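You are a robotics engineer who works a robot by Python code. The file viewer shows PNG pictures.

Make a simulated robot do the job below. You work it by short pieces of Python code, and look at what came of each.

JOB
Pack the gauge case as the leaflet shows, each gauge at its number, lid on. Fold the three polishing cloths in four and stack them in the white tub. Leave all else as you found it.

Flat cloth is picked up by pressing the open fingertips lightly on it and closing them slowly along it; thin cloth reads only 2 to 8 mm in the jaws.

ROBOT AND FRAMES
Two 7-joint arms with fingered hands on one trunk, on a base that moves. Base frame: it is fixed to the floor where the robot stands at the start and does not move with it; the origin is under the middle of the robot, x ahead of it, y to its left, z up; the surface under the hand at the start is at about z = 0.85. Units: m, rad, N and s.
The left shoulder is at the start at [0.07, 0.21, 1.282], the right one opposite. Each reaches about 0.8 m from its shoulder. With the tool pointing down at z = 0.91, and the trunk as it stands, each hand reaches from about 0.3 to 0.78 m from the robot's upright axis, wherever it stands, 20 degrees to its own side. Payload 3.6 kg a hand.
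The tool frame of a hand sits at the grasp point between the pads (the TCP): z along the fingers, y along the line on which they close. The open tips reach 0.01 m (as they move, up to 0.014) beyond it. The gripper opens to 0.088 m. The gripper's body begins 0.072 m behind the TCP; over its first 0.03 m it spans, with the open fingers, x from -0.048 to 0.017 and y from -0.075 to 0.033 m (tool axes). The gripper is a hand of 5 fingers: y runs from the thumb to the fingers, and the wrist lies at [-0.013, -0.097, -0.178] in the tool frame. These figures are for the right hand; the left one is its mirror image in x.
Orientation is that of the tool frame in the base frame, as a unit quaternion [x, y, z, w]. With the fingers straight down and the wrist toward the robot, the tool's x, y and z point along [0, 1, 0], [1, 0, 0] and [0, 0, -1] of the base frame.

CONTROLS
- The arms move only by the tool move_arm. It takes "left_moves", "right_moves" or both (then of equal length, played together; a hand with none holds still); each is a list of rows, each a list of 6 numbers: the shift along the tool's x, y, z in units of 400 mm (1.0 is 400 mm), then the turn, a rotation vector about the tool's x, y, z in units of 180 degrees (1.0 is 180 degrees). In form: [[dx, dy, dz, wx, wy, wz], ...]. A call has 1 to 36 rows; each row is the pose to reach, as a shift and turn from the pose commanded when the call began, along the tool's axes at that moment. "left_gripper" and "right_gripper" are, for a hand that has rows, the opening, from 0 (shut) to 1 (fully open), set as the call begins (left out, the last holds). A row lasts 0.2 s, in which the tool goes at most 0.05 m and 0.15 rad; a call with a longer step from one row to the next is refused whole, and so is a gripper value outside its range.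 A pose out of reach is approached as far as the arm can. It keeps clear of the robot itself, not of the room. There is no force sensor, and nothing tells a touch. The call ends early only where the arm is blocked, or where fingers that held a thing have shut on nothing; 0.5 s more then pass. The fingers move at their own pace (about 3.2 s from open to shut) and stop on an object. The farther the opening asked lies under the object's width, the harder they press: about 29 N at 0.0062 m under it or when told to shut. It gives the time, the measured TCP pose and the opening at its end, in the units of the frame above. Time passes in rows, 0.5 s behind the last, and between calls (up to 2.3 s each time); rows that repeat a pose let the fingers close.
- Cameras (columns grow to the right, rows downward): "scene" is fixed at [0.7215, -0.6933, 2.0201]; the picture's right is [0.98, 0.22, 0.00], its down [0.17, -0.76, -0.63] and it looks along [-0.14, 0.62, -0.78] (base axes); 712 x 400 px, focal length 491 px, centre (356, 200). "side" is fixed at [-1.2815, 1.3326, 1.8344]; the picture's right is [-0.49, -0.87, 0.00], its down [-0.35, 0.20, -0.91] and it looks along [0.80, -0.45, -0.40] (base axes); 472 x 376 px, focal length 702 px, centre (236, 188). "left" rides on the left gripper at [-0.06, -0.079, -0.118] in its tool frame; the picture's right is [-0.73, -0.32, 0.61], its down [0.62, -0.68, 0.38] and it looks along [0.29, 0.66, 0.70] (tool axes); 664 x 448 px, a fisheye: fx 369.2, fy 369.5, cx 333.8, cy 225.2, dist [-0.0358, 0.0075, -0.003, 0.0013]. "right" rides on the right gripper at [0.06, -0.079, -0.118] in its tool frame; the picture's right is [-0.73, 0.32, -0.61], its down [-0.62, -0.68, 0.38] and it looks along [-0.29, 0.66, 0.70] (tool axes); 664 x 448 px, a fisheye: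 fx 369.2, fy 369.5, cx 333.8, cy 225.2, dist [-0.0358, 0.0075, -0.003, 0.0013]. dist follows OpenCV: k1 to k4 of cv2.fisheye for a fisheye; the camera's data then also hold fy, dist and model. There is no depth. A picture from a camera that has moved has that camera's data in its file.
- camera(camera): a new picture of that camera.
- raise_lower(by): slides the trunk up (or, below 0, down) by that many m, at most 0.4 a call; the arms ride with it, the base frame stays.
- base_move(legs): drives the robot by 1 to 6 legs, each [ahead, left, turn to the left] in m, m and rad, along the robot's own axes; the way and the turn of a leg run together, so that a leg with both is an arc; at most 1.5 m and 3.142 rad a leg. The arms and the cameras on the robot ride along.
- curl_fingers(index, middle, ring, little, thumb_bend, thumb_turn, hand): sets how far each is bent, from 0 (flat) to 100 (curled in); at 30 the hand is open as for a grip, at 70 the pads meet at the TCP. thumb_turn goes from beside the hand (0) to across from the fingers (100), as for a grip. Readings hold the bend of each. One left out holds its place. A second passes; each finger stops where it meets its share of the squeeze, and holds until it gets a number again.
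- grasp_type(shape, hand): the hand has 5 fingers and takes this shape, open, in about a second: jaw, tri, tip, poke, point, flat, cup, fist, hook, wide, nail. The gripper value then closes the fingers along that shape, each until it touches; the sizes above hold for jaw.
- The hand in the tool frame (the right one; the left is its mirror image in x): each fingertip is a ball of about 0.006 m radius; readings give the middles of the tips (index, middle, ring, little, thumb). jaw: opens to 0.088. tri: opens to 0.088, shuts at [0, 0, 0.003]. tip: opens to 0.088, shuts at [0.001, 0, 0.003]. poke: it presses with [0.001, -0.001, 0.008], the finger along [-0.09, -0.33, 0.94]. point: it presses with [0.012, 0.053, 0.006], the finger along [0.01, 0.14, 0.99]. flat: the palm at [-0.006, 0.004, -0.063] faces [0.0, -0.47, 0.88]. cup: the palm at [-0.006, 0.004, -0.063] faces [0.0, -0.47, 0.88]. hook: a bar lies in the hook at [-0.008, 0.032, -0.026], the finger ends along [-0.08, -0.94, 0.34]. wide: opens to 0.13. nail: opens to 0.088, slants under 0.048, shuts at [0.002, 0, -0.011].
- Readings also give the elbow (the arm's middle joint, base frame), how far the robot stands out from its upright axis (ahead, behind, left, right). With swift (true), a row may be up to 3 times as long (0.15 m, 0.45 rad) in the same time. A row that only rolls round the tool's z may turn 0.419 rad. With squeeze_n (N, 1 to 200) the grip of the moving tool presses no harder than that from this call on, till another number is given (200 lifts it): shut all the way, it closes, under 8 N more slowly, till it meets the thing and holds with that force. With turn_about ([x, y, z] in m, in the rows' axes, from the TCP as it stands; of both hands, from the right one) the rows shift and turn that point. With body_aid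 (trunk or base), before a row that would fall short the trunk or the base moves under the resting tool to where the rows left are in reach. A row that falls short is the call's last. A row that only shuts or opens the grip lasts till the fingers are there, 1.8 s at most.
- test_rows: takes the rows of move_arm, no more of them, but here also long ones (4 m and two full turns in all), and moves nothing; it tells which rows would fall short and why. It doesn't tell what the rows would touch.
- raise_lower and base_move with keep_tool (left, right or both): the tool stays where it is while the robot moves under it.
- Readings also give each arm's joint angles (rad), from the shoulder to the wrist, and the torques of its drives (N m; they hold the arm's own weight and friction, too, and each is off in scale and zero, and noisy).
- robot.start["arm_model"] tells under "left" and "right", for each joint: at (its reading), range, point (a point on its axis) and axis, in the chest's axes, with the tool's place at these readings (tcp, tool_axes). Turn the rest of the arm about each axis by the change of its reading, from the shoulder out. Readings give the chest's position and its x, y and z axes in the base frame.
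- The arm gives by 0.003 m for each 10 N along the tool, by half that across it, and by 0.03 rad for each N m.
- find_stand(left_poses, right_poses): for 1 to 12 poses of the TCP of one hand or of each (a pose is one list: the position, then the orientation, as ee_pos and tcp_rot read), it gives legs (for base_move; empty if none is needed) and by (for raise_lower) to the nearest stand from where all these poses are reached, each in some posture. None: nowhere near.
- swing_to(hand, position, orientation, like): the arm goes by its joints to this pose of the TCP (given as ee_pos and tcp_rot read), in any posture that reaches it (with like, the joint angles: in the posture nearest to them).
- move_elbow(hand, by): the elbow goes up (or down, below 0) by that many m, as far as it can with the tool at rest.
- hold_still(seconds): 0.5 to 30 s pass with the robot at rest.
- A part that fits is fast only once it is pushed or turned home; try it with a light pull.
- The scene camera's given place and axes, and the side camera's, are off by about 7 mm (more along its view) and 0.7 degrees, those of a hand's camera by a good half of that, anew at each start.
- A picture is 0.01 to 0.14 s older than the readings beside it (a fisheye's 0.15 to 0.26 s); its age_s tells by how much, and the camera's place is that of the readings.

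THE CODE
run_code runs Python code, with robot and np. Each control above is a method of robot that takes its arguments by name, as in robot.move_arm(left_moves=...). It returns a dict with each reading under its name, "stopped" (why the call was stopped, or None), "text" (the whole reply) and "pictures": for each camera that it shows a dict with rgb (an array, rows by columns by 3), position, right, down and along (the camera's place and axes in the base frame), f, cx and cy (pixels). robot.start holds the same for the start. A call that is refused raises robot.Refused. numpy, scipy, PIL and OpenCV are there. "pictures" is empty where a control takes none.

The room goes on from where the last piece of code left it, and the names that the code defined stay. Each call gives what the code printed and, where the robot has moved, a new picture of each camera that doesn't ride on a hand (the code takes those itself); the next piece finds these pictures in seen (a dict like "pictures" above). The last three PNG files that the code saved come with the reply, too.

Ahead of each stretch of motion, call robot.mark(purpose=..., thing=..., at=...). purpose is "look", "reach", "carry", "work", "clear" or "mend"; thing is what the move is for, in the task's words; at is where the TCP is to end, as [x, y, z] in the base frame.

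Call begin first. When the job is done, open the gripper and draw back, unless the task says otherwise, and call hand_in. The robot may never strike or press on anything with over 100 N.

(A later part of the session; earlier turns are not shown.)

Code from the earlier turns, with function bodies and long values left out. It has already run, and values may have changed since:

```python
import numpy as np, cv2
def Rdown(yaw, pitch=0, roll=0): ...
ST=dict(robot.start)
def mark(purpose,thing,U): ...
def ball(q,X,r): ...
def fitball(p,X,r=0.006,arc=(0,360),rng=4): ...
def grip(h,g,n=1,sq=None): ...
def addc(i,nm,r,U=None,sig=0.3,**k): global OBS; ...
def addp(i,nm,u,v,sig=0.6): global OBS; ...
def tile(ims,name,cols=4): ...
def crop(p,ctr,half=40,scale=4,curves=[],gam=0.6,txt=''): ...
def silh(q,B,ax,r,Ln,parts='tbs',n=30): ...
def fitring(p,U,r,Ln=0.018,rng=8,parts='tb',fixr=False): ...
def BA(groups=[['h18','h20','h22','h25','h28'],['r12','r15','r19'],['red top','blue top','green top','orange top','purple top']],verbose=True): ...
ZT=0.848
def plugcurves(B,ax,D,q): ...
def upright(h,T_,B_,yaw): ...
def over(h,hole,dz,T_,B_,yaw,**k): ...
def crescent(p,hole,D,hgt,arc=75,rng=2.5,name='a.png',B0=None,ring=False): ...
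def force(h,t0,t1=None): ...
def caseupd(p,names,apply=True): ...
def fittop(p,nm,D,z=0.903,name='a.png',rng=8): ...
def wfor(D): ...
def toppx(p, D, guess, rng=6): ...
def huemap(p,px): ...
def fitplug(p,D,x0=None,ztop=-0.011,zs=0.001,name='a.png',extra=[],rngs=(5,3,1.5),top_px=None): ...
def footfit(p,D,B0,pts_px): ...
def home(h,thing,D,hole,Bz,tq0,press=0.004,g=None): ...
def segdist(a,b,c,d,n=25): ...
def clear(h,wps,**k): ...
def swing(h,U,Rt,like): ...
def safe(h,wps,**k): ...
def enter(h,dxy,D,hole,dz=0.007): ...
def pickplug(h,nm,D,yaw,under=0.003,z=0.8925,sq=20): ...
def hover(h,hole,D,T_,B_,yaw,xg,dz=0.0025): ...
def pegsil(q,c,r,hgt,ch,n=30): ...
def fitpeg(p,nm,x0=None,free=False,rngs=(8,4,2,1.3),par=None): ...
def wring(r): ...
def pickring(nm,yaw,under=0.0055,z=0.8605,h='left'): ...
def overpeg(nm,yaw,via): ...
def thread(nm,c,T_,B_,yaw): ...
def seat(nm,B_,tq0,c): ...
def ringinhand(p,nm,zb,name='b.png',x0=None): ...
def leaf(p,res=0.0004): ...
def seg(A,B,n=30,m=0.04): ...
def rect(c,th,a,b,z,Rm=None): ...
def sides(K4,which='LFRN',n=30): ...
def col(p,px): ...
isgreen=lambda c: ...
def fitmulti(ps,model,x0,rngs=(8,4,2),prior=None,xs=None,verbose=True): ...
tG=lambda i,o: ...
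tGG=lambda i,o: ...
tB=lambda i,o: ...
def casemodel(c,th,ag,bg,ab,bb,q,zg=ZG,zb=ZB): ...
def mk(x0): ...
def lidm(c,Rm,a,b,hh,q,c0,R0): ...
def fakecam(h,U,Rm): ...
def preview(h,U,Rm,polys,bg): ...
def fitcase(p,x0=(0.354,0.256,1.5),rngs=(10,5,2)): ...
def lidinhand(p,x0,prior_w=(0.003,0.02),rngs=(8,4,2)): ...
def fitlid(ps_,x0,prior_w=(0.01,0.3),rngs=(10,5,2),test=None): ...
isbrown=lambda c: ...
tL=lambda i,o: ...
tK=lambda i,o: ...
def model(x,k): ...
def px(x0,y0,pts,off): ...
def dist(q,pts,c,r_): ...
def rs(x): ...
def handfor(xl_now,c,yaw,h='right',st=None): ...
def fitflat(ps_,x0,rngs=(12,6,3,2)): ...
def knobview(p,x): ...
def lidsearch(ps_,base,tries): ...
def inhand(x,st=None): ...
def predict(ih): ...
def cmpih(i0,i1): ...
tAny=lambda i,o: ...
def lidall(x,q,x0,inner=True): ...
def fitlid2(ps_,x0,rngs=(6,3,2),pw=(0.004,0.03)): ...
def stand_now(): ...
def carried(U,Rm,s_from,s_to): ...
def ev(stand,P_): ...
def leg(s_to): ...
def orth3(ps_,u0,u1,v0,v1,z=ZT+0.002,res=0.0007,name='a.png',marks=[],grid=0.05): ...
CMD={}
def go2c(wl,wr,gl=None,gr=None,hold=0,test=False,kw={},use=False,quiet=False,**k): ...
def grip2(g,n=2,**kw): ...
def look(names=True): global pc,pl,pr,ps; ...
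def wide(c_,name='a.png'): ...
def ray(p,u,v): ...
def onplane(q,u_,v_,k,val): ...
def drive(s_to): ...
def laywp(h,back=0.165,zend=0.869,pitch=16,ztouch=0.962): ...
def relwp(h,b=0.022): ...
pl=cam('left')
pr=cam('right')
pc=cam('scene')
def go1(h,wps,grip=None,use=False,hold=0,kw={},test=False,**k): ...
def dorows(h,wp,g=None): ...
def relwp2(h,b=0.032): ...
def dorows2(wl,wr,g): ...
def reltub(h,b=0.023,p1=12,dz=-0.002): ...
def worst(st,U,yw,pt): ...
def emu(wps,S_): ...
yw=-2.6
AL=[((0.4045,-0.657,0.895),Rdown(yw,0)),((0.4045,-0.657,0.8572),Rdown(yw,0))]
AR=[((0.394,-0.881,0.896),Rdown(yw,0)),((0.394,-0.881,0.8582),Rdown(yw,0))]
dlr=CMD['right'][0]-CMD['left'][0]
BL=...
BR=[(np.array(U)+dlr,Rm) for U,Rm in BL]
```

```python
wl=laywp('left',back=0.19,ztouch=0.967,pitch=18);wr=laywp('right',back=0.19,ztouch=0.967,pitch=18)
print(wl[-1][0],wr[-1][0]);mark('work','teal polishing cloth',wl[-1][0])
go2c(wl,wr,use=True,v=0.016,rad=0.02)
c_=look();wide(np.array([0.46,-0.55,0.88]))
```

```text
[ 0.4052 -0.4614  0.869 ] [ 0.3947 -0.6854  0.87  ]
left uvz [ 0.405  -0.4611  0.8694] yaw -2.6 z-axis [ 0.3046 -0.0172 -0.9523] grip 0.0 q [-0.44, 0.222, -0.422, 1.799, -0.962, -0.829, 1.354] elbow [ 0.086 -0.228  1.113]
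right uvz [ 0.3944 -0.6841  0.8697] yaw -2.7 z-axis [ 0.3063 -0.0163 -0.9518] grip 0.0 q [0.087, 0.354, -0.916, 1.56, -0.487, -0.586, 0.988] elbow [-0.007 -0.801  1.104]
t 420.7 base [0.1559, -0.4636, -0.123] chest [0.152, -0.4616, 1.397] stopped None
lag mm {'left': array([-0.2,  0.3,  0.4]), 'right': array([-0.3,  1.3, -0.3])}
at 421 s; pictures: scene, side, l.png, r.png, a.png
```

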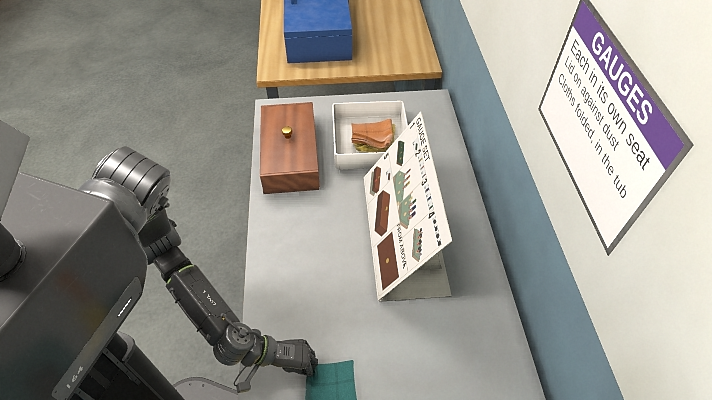

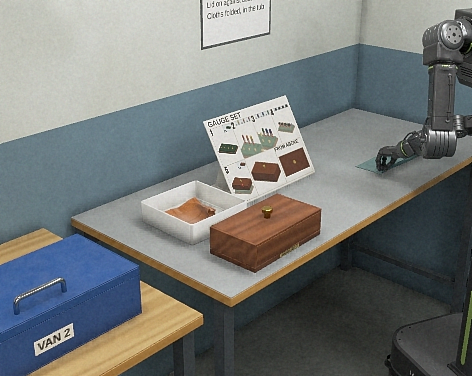

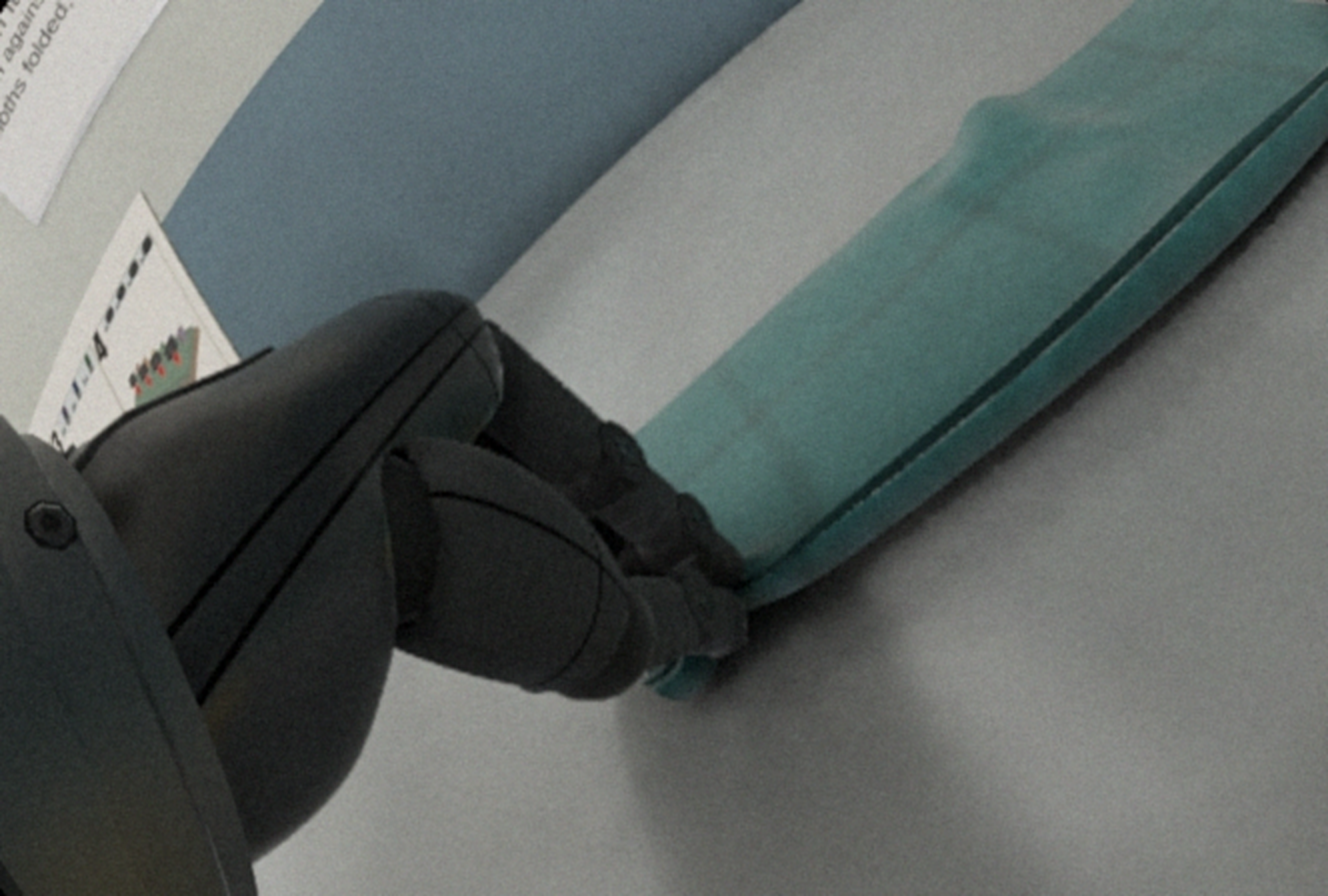

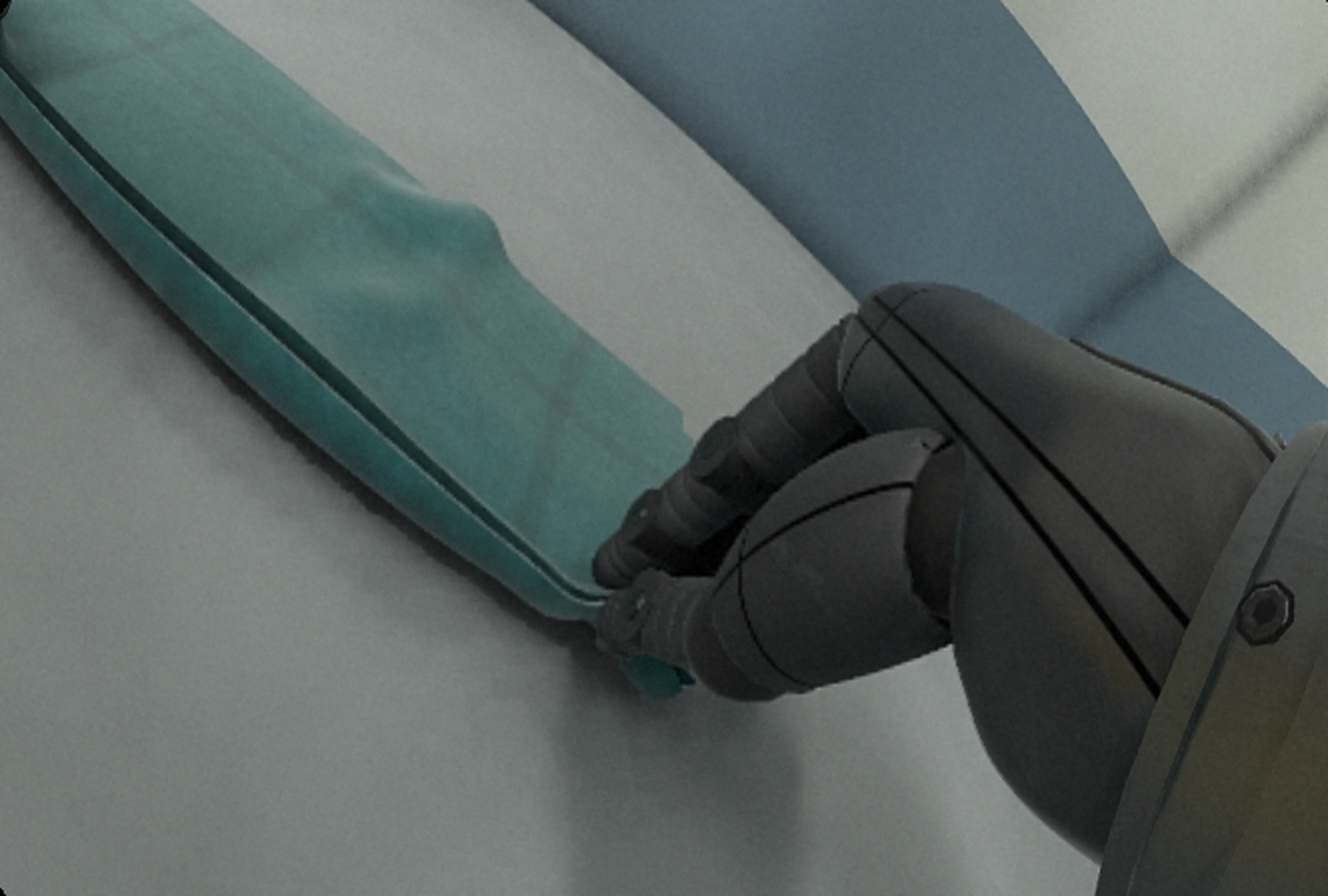

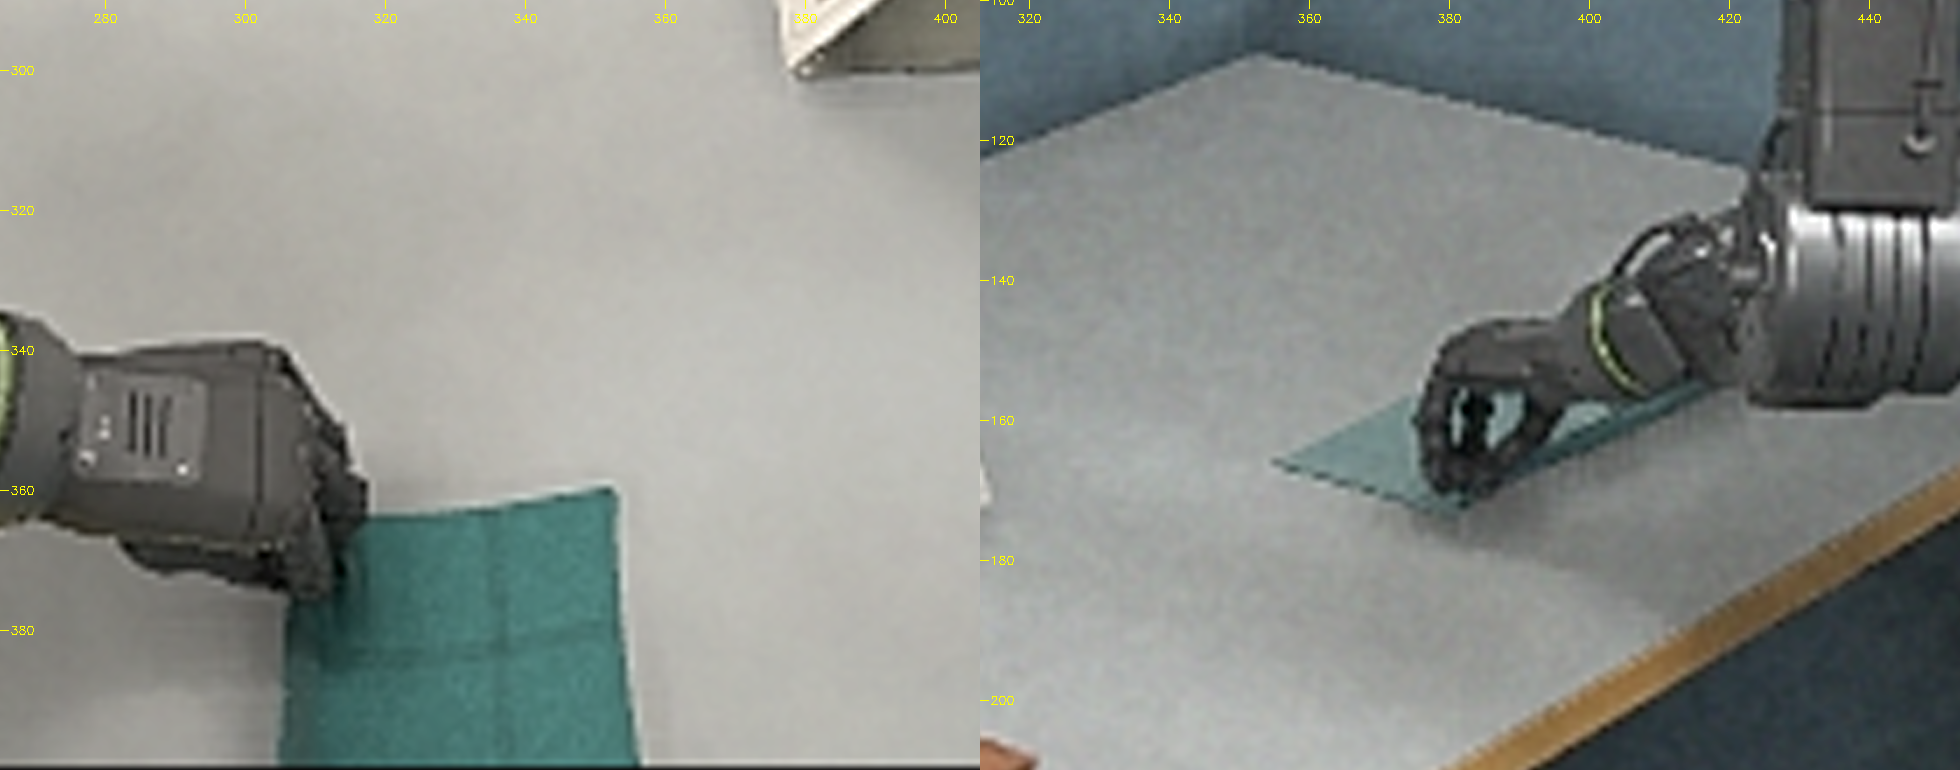

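```python
wl,wr=relwp2('left'),relwp2('right');mark('clear','teal polishing cloth',wl[-1][0])
dorows2(wl,wr,0.038)
c_=look();orth3([pl,pr,pc],0.32,0.60,-0.78,-0.38,z=ZT+0.005,res=0.00062)
```

```text
left uvz [ 0.367  -0.4587  0.9274] yaw -2.6 z-axis [ 0.3118 -0.017  -0.95  ] grip 0.0381 q [-0.585, 0.239, -0.456, 2.066, -0.969, -0.941, 1.251] elbow [ 0.051 -0.208  1.132]
right uvz [ 0.3562 -0.6826  0.9284] yaw -2.7 z-axis [ 0.3048 -0.0174 -0.9523] grip 0.0381 q [0.016, 0.496, -0.927, 1.895, -0.412, -0.771, 0.923] elbow [-0.042 -0.83   1.117]
t 424.6 base [0.1559, -0.4636, -0.123] chest [0.1518, -0.4617, 1.3974] stopped None
at 425 s; pictures: scene, side, l.png, r.png, a.png
```

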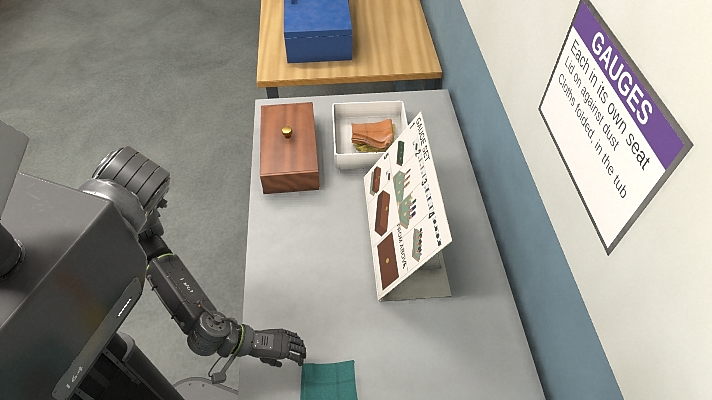

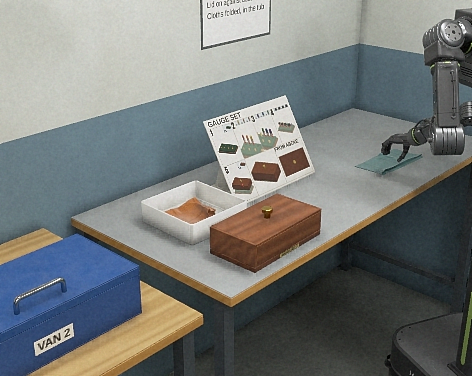

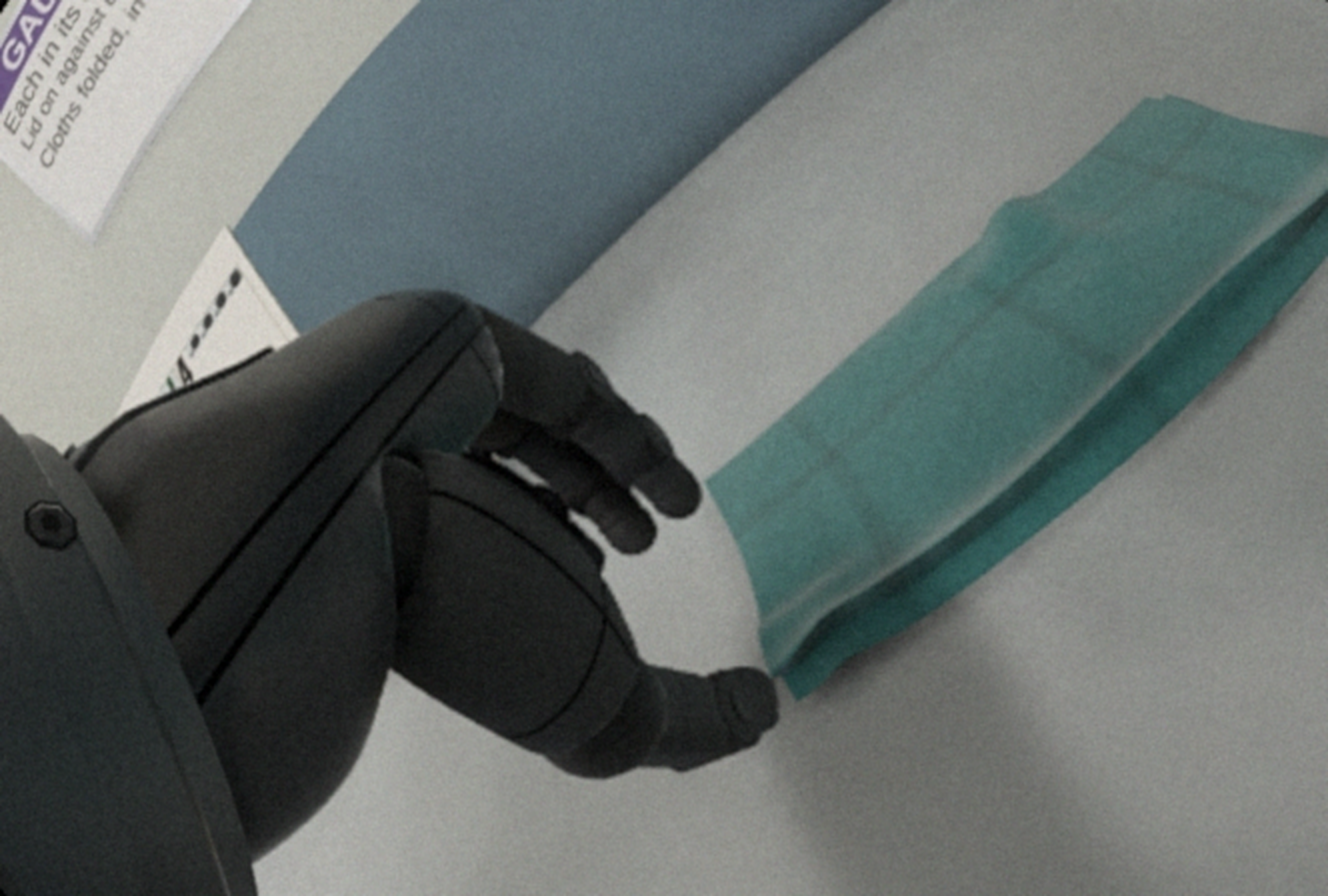

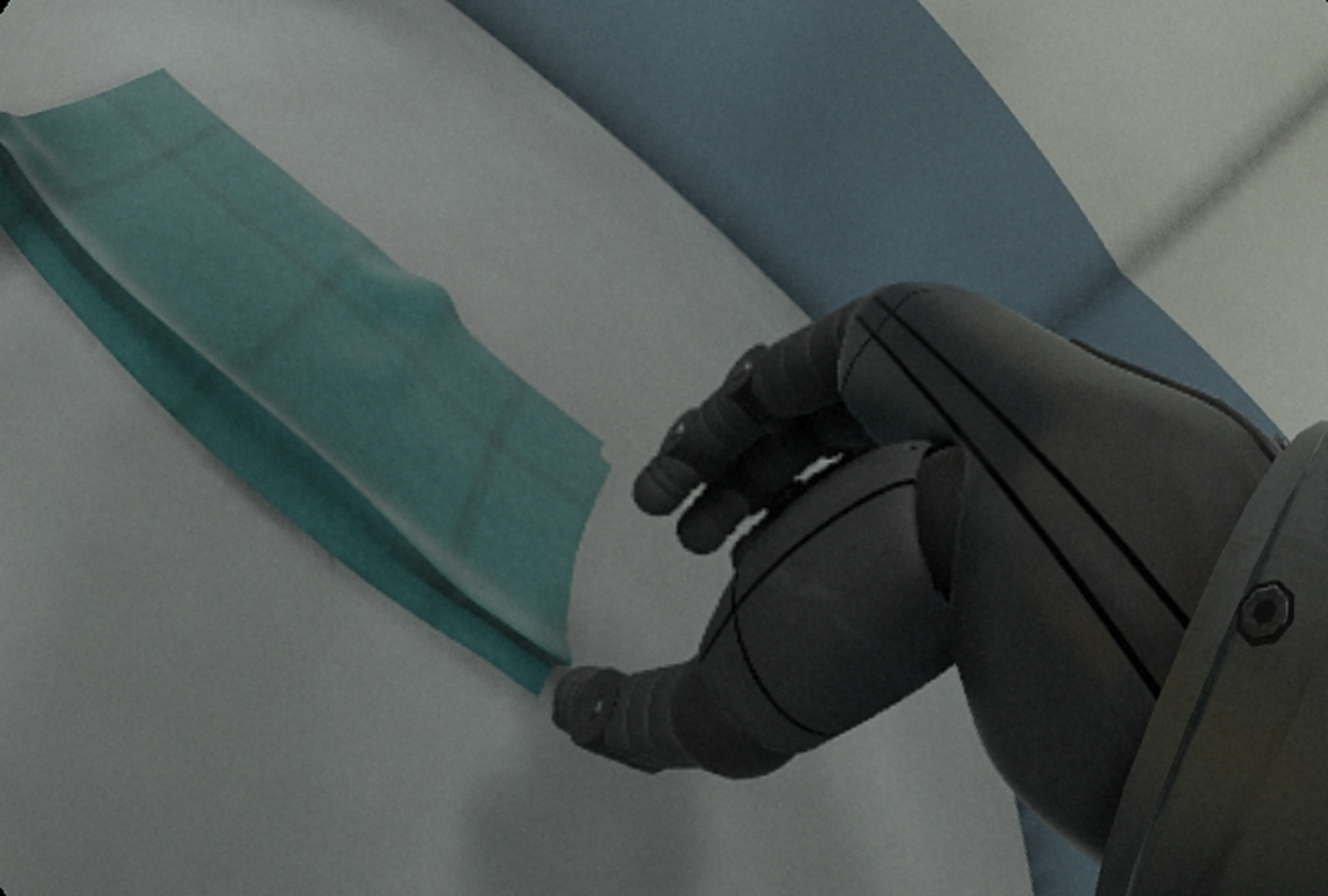

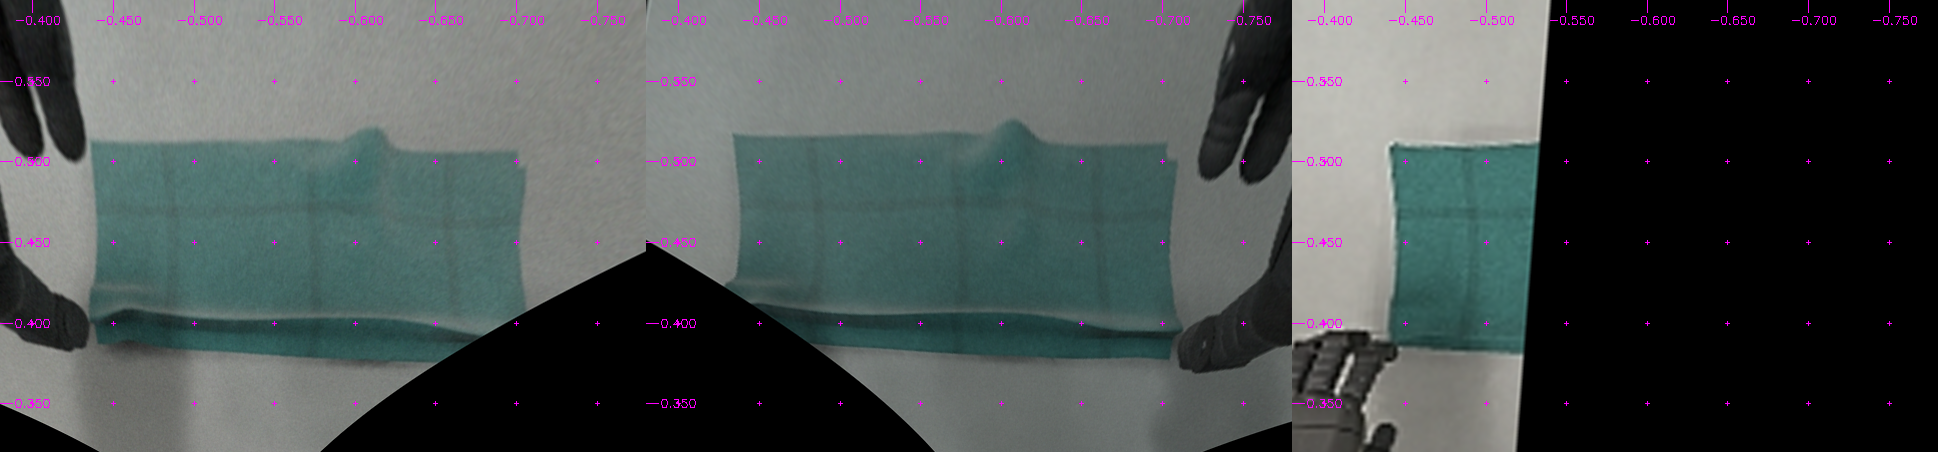

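```python
yw2=-91.8
wl=[((0.395,-0.505,0.94),Rdown(-38,10)),((0.443,-0.569,0.905),Rdown(yw2,0)),((0.445,-0.571,0.8588),Rdown(yw2,0))]
wr=[((0.32,-0.725,0.95),Rdown(-12,16)),((0.30,-0.745,0.96),Rdown(-18,14))]
mark('reach','teal polishing cloth',wl[-1][0])
go2c(wl,wr,use=True,rad=0.025,vend=(0.005,0.012),hold=1,gl=0.046/0.088)
print(ST['stands out'])
c_=look();orth3([pl,pr],0.32,0.60,-0.78,-0.38,z=ZT+0.004,res=0.0005)
```

```text
left uvz [ 0.4455 -0.5705  0.8607] yaw -91.8 z-axis [ 0.001  -0.0062 -1.    ] grip 0.0453 q [0.606, 0.642, -1.339, 1.417, 1.239, -0.518, -0.613] elbow [ 0.366 -0.237  1.185]
right uvz [ 0.3    -0.7444  0.9598] yaw -18.1 z-axis [ 0.2347 -0.0771 -0.969 ] grip 0.0381 q [-0.154, 0.621, -0.782, 2.142, -0.433, -1.009, 1.038] elbow [-0.096 -0.846  1.136]
t 428.6 base [0.1559, -0.4636, -0.123] chest [0.1525, -0.4617, 1.3972] stopped None
lag mm {'left': array([0.5, 0.5, 1.9]), 'right': array([-0. ,  0.6, -0.2])}
[0.49, 0.27, 0.44, 0.45]
at 429 s; pictures: scene, side, l.png, r.png, a.png
```

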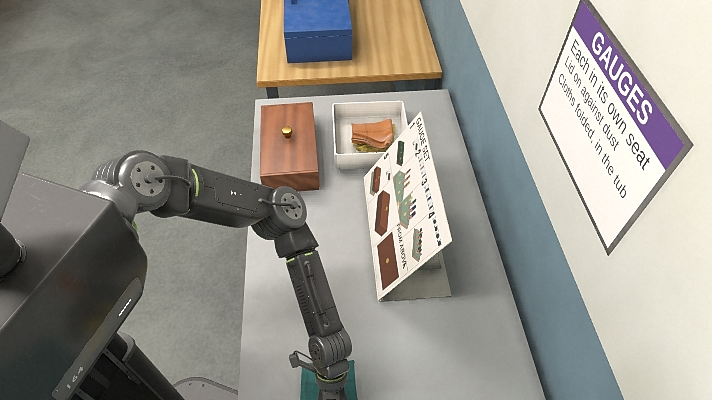

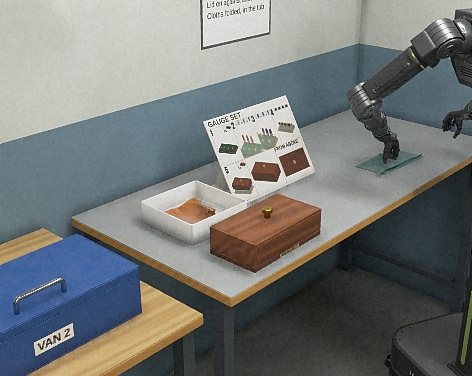

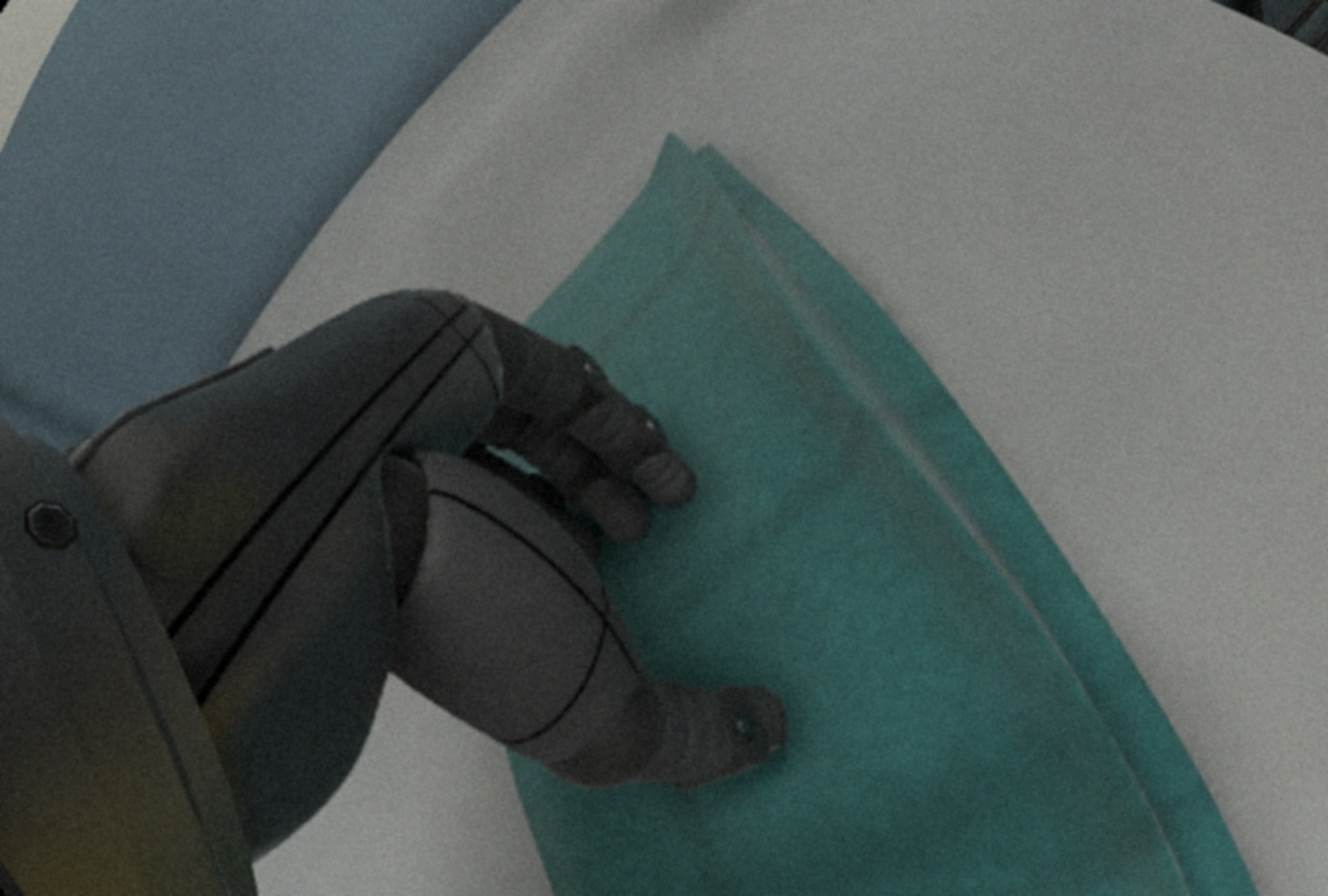

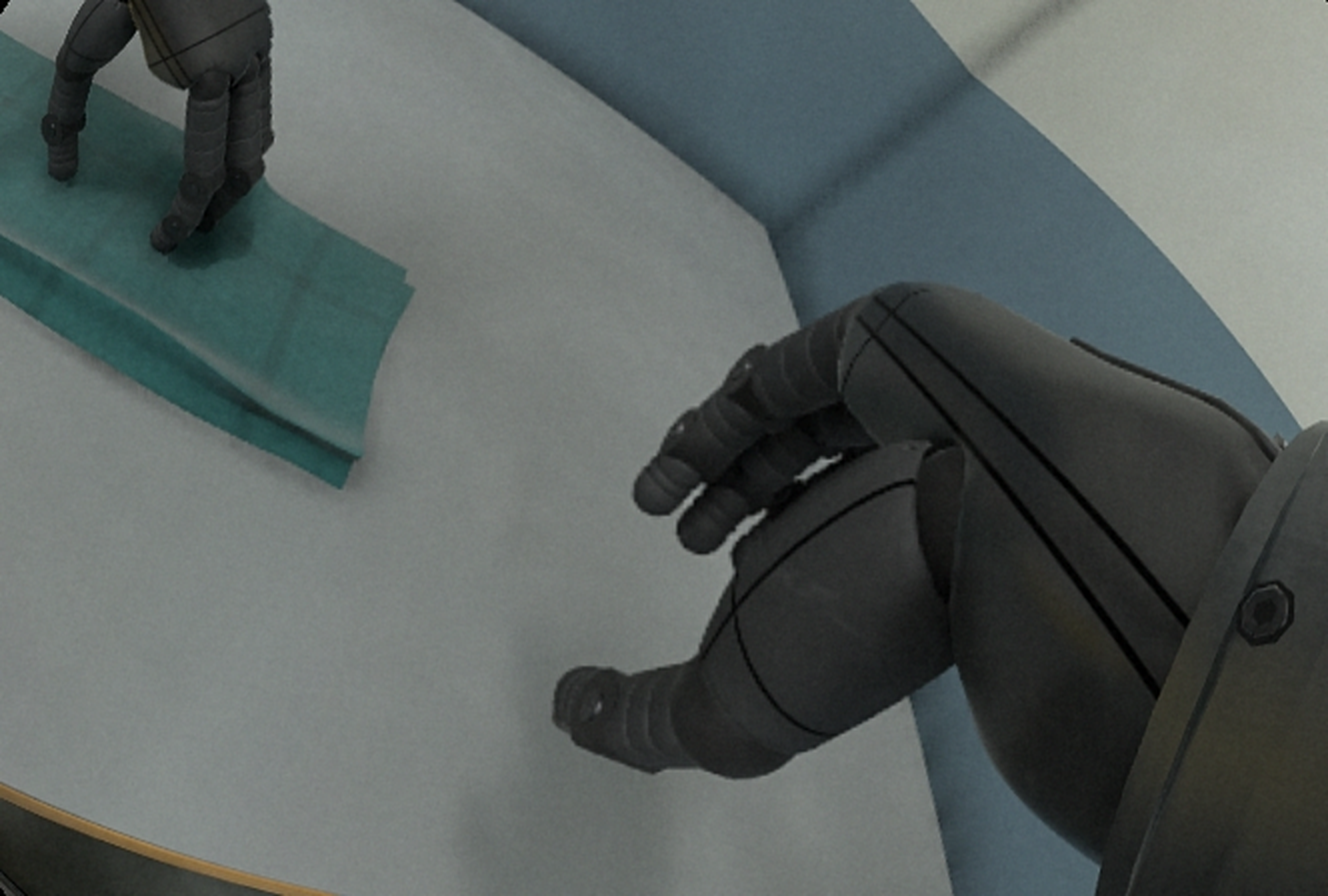

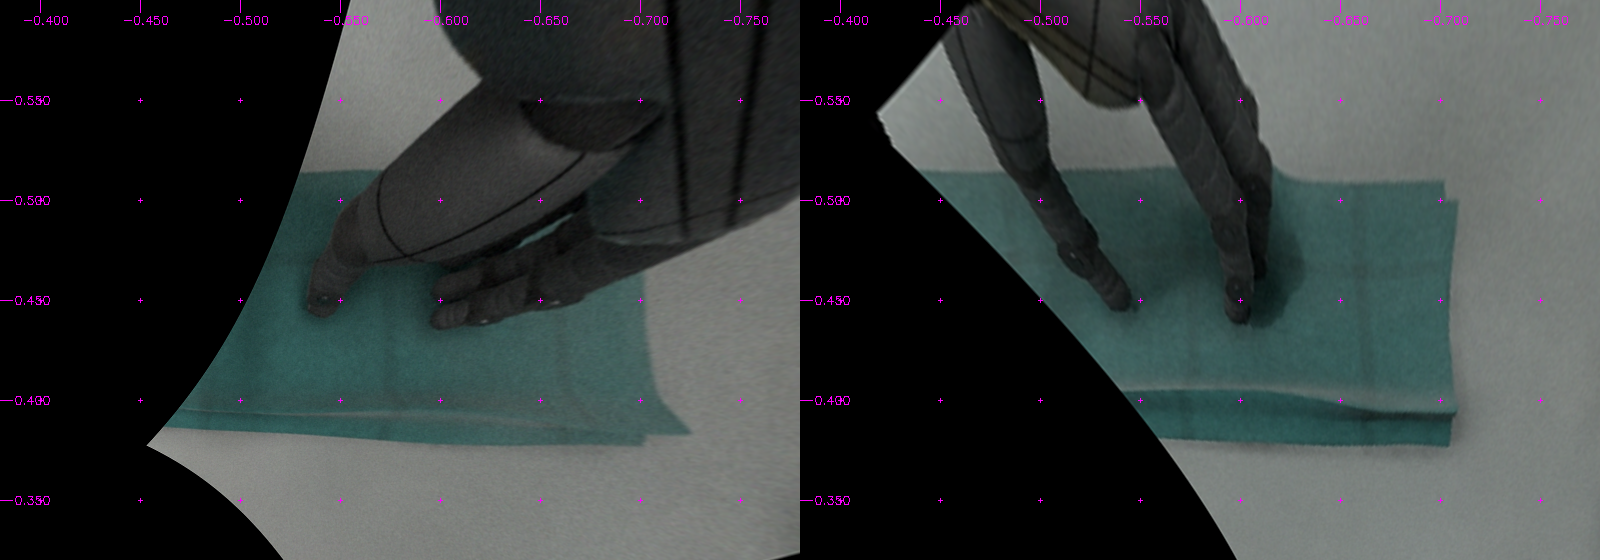

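```python
mark('work','teal polishing cloth',(0.445,-0.565,1.015))
grip('left',0,n=2)
c_=look();wide(np.array([0.445,-0.57,0.88]))
```

```text
t 431.5 grip 0.0 tips [[-0.0053, 0.002, 0.0029], [0.0097, 0.0018, 0.0031], [0.001, -0.0072, 0.0026]] stopped None [ 0.4461 -0.571   0.8613]
at 432 s; pictures: scene, side, l.png, r.png, a.png
```

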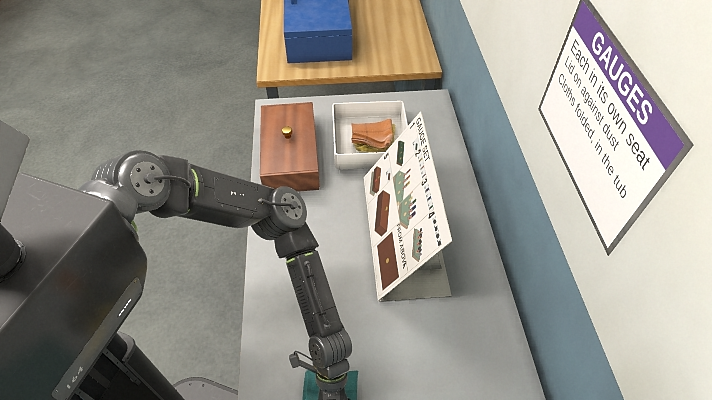

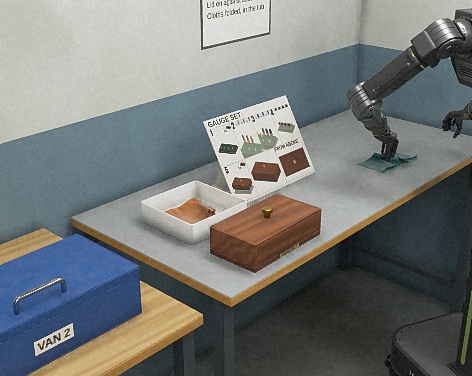

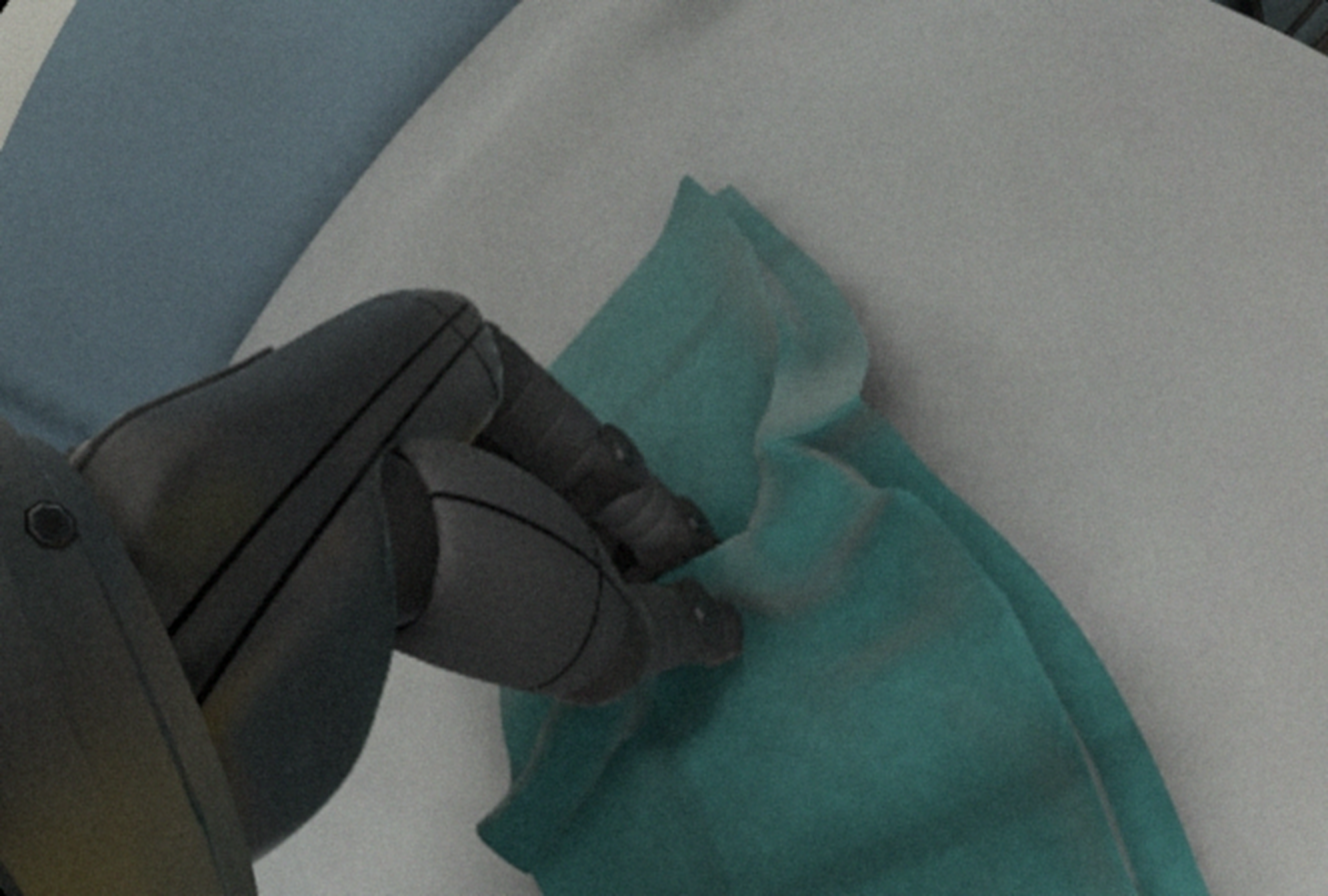

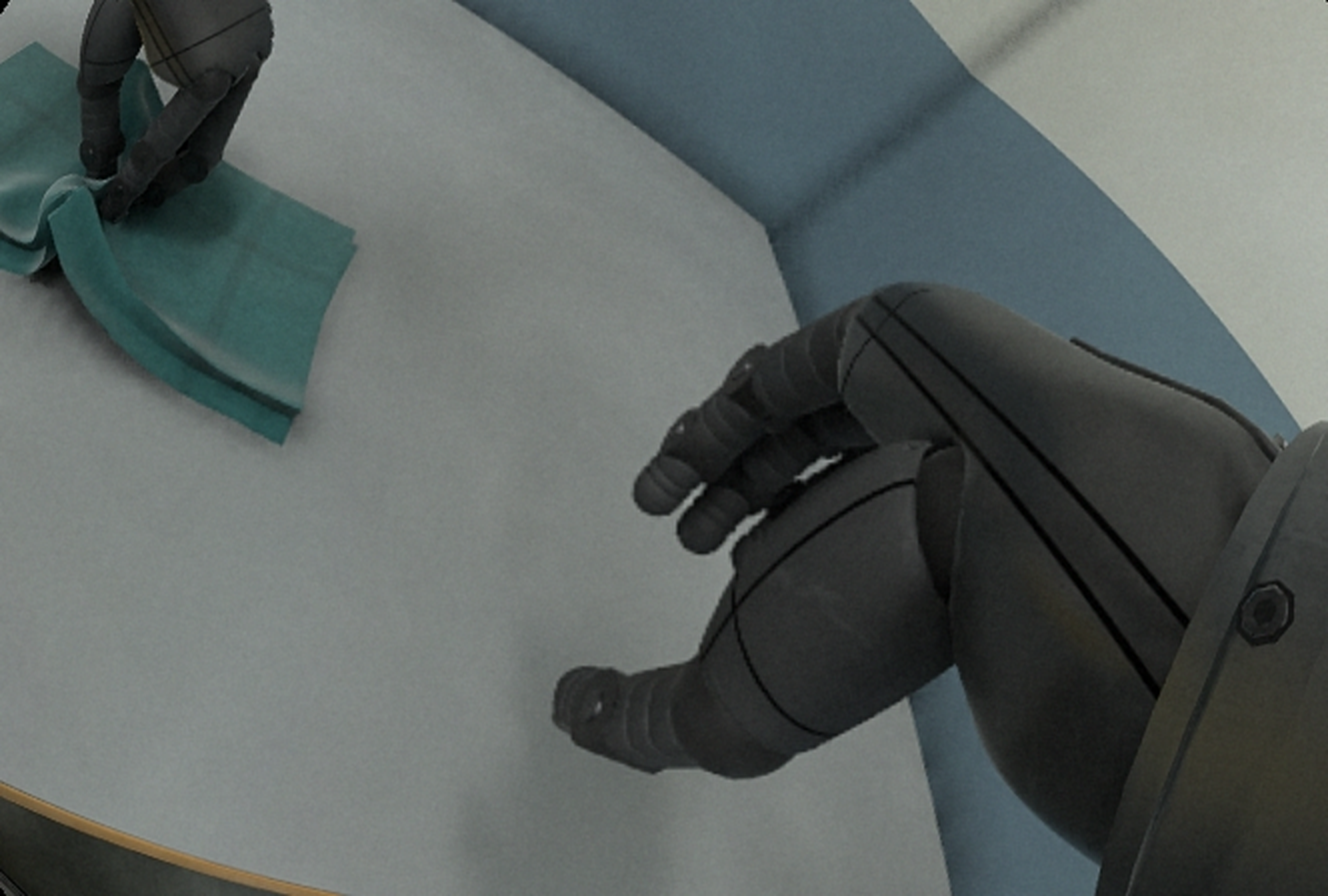

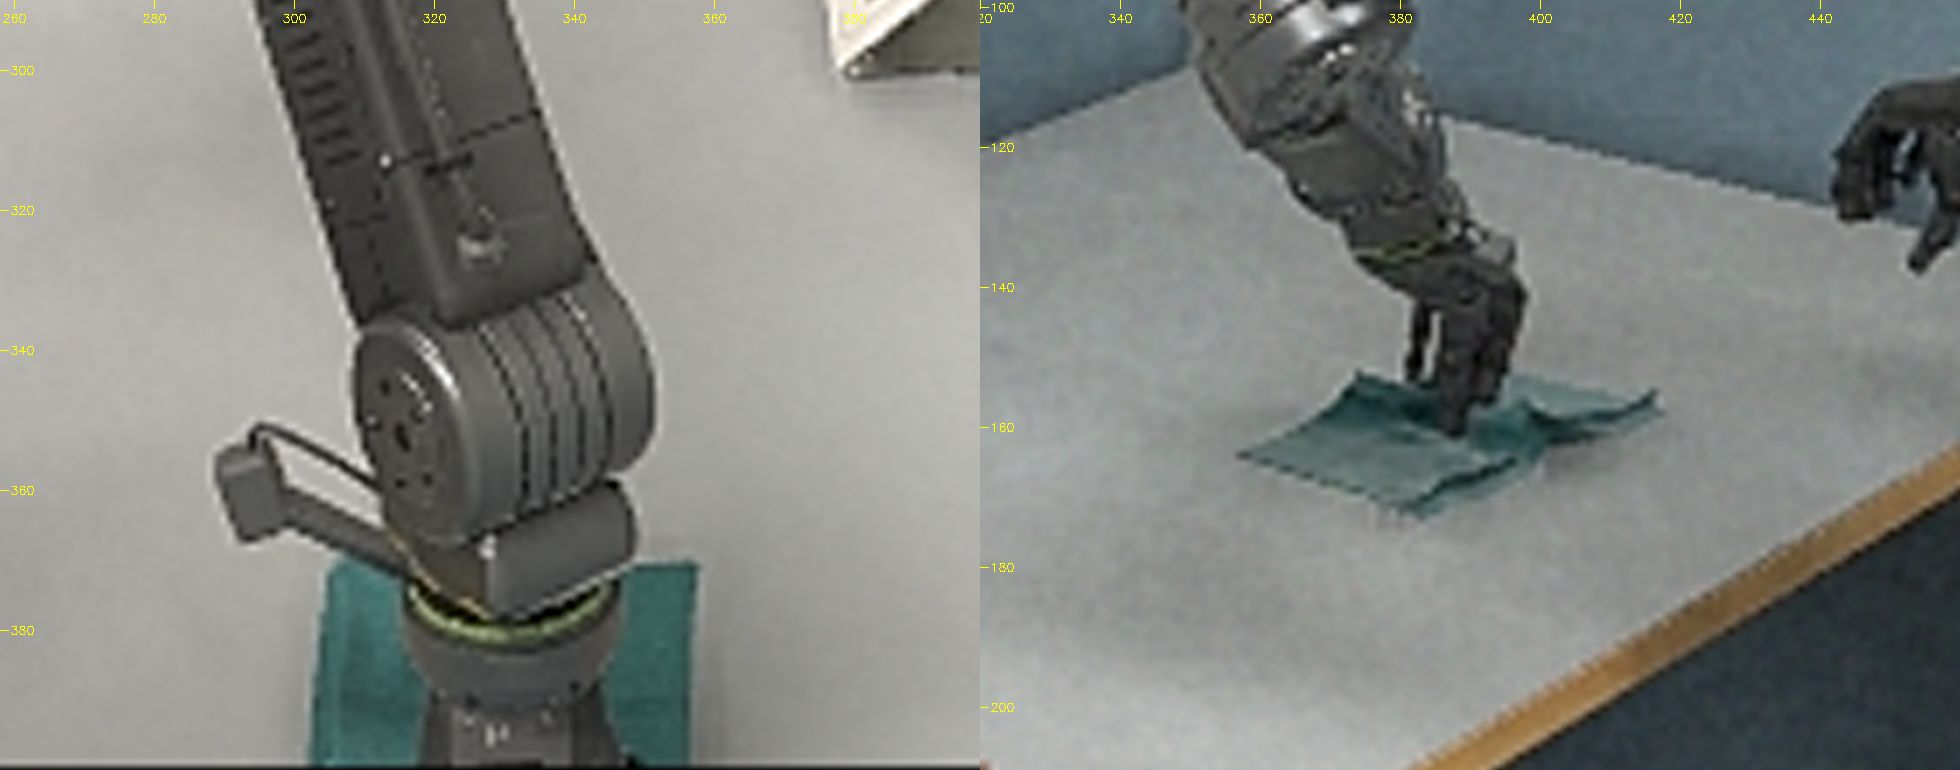

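```python
go1('left',[((0.445,-0.571,0.95),Rdown(yw2)),((0.447,-0.565,1.015),Rdown(yw2))],use=True,hold=1,v=0.022)
c_=look();wide(np.array([0.445,-0.55,0.93]))
```

```text
left uvz [ 0.4472 -0.5635  1.0152] yaw -91.8 z-axis [ 0.0013 -0.0043 -1.    ] grip 0.0 q [0.763, 0.874, -1.243, 1.916, 1.154, -0.808, -0.262] elbow [ 0.391 -0.186  1.246]
t 434.0 base [0.1559, -0.4636, -0.123] chest [0.1534, -0.4615, 1.3972] stopped None
lag mm [0.2 1.5 0.2]
at 436 s; pictures: scene, side, l.png, r.png, a.png
```

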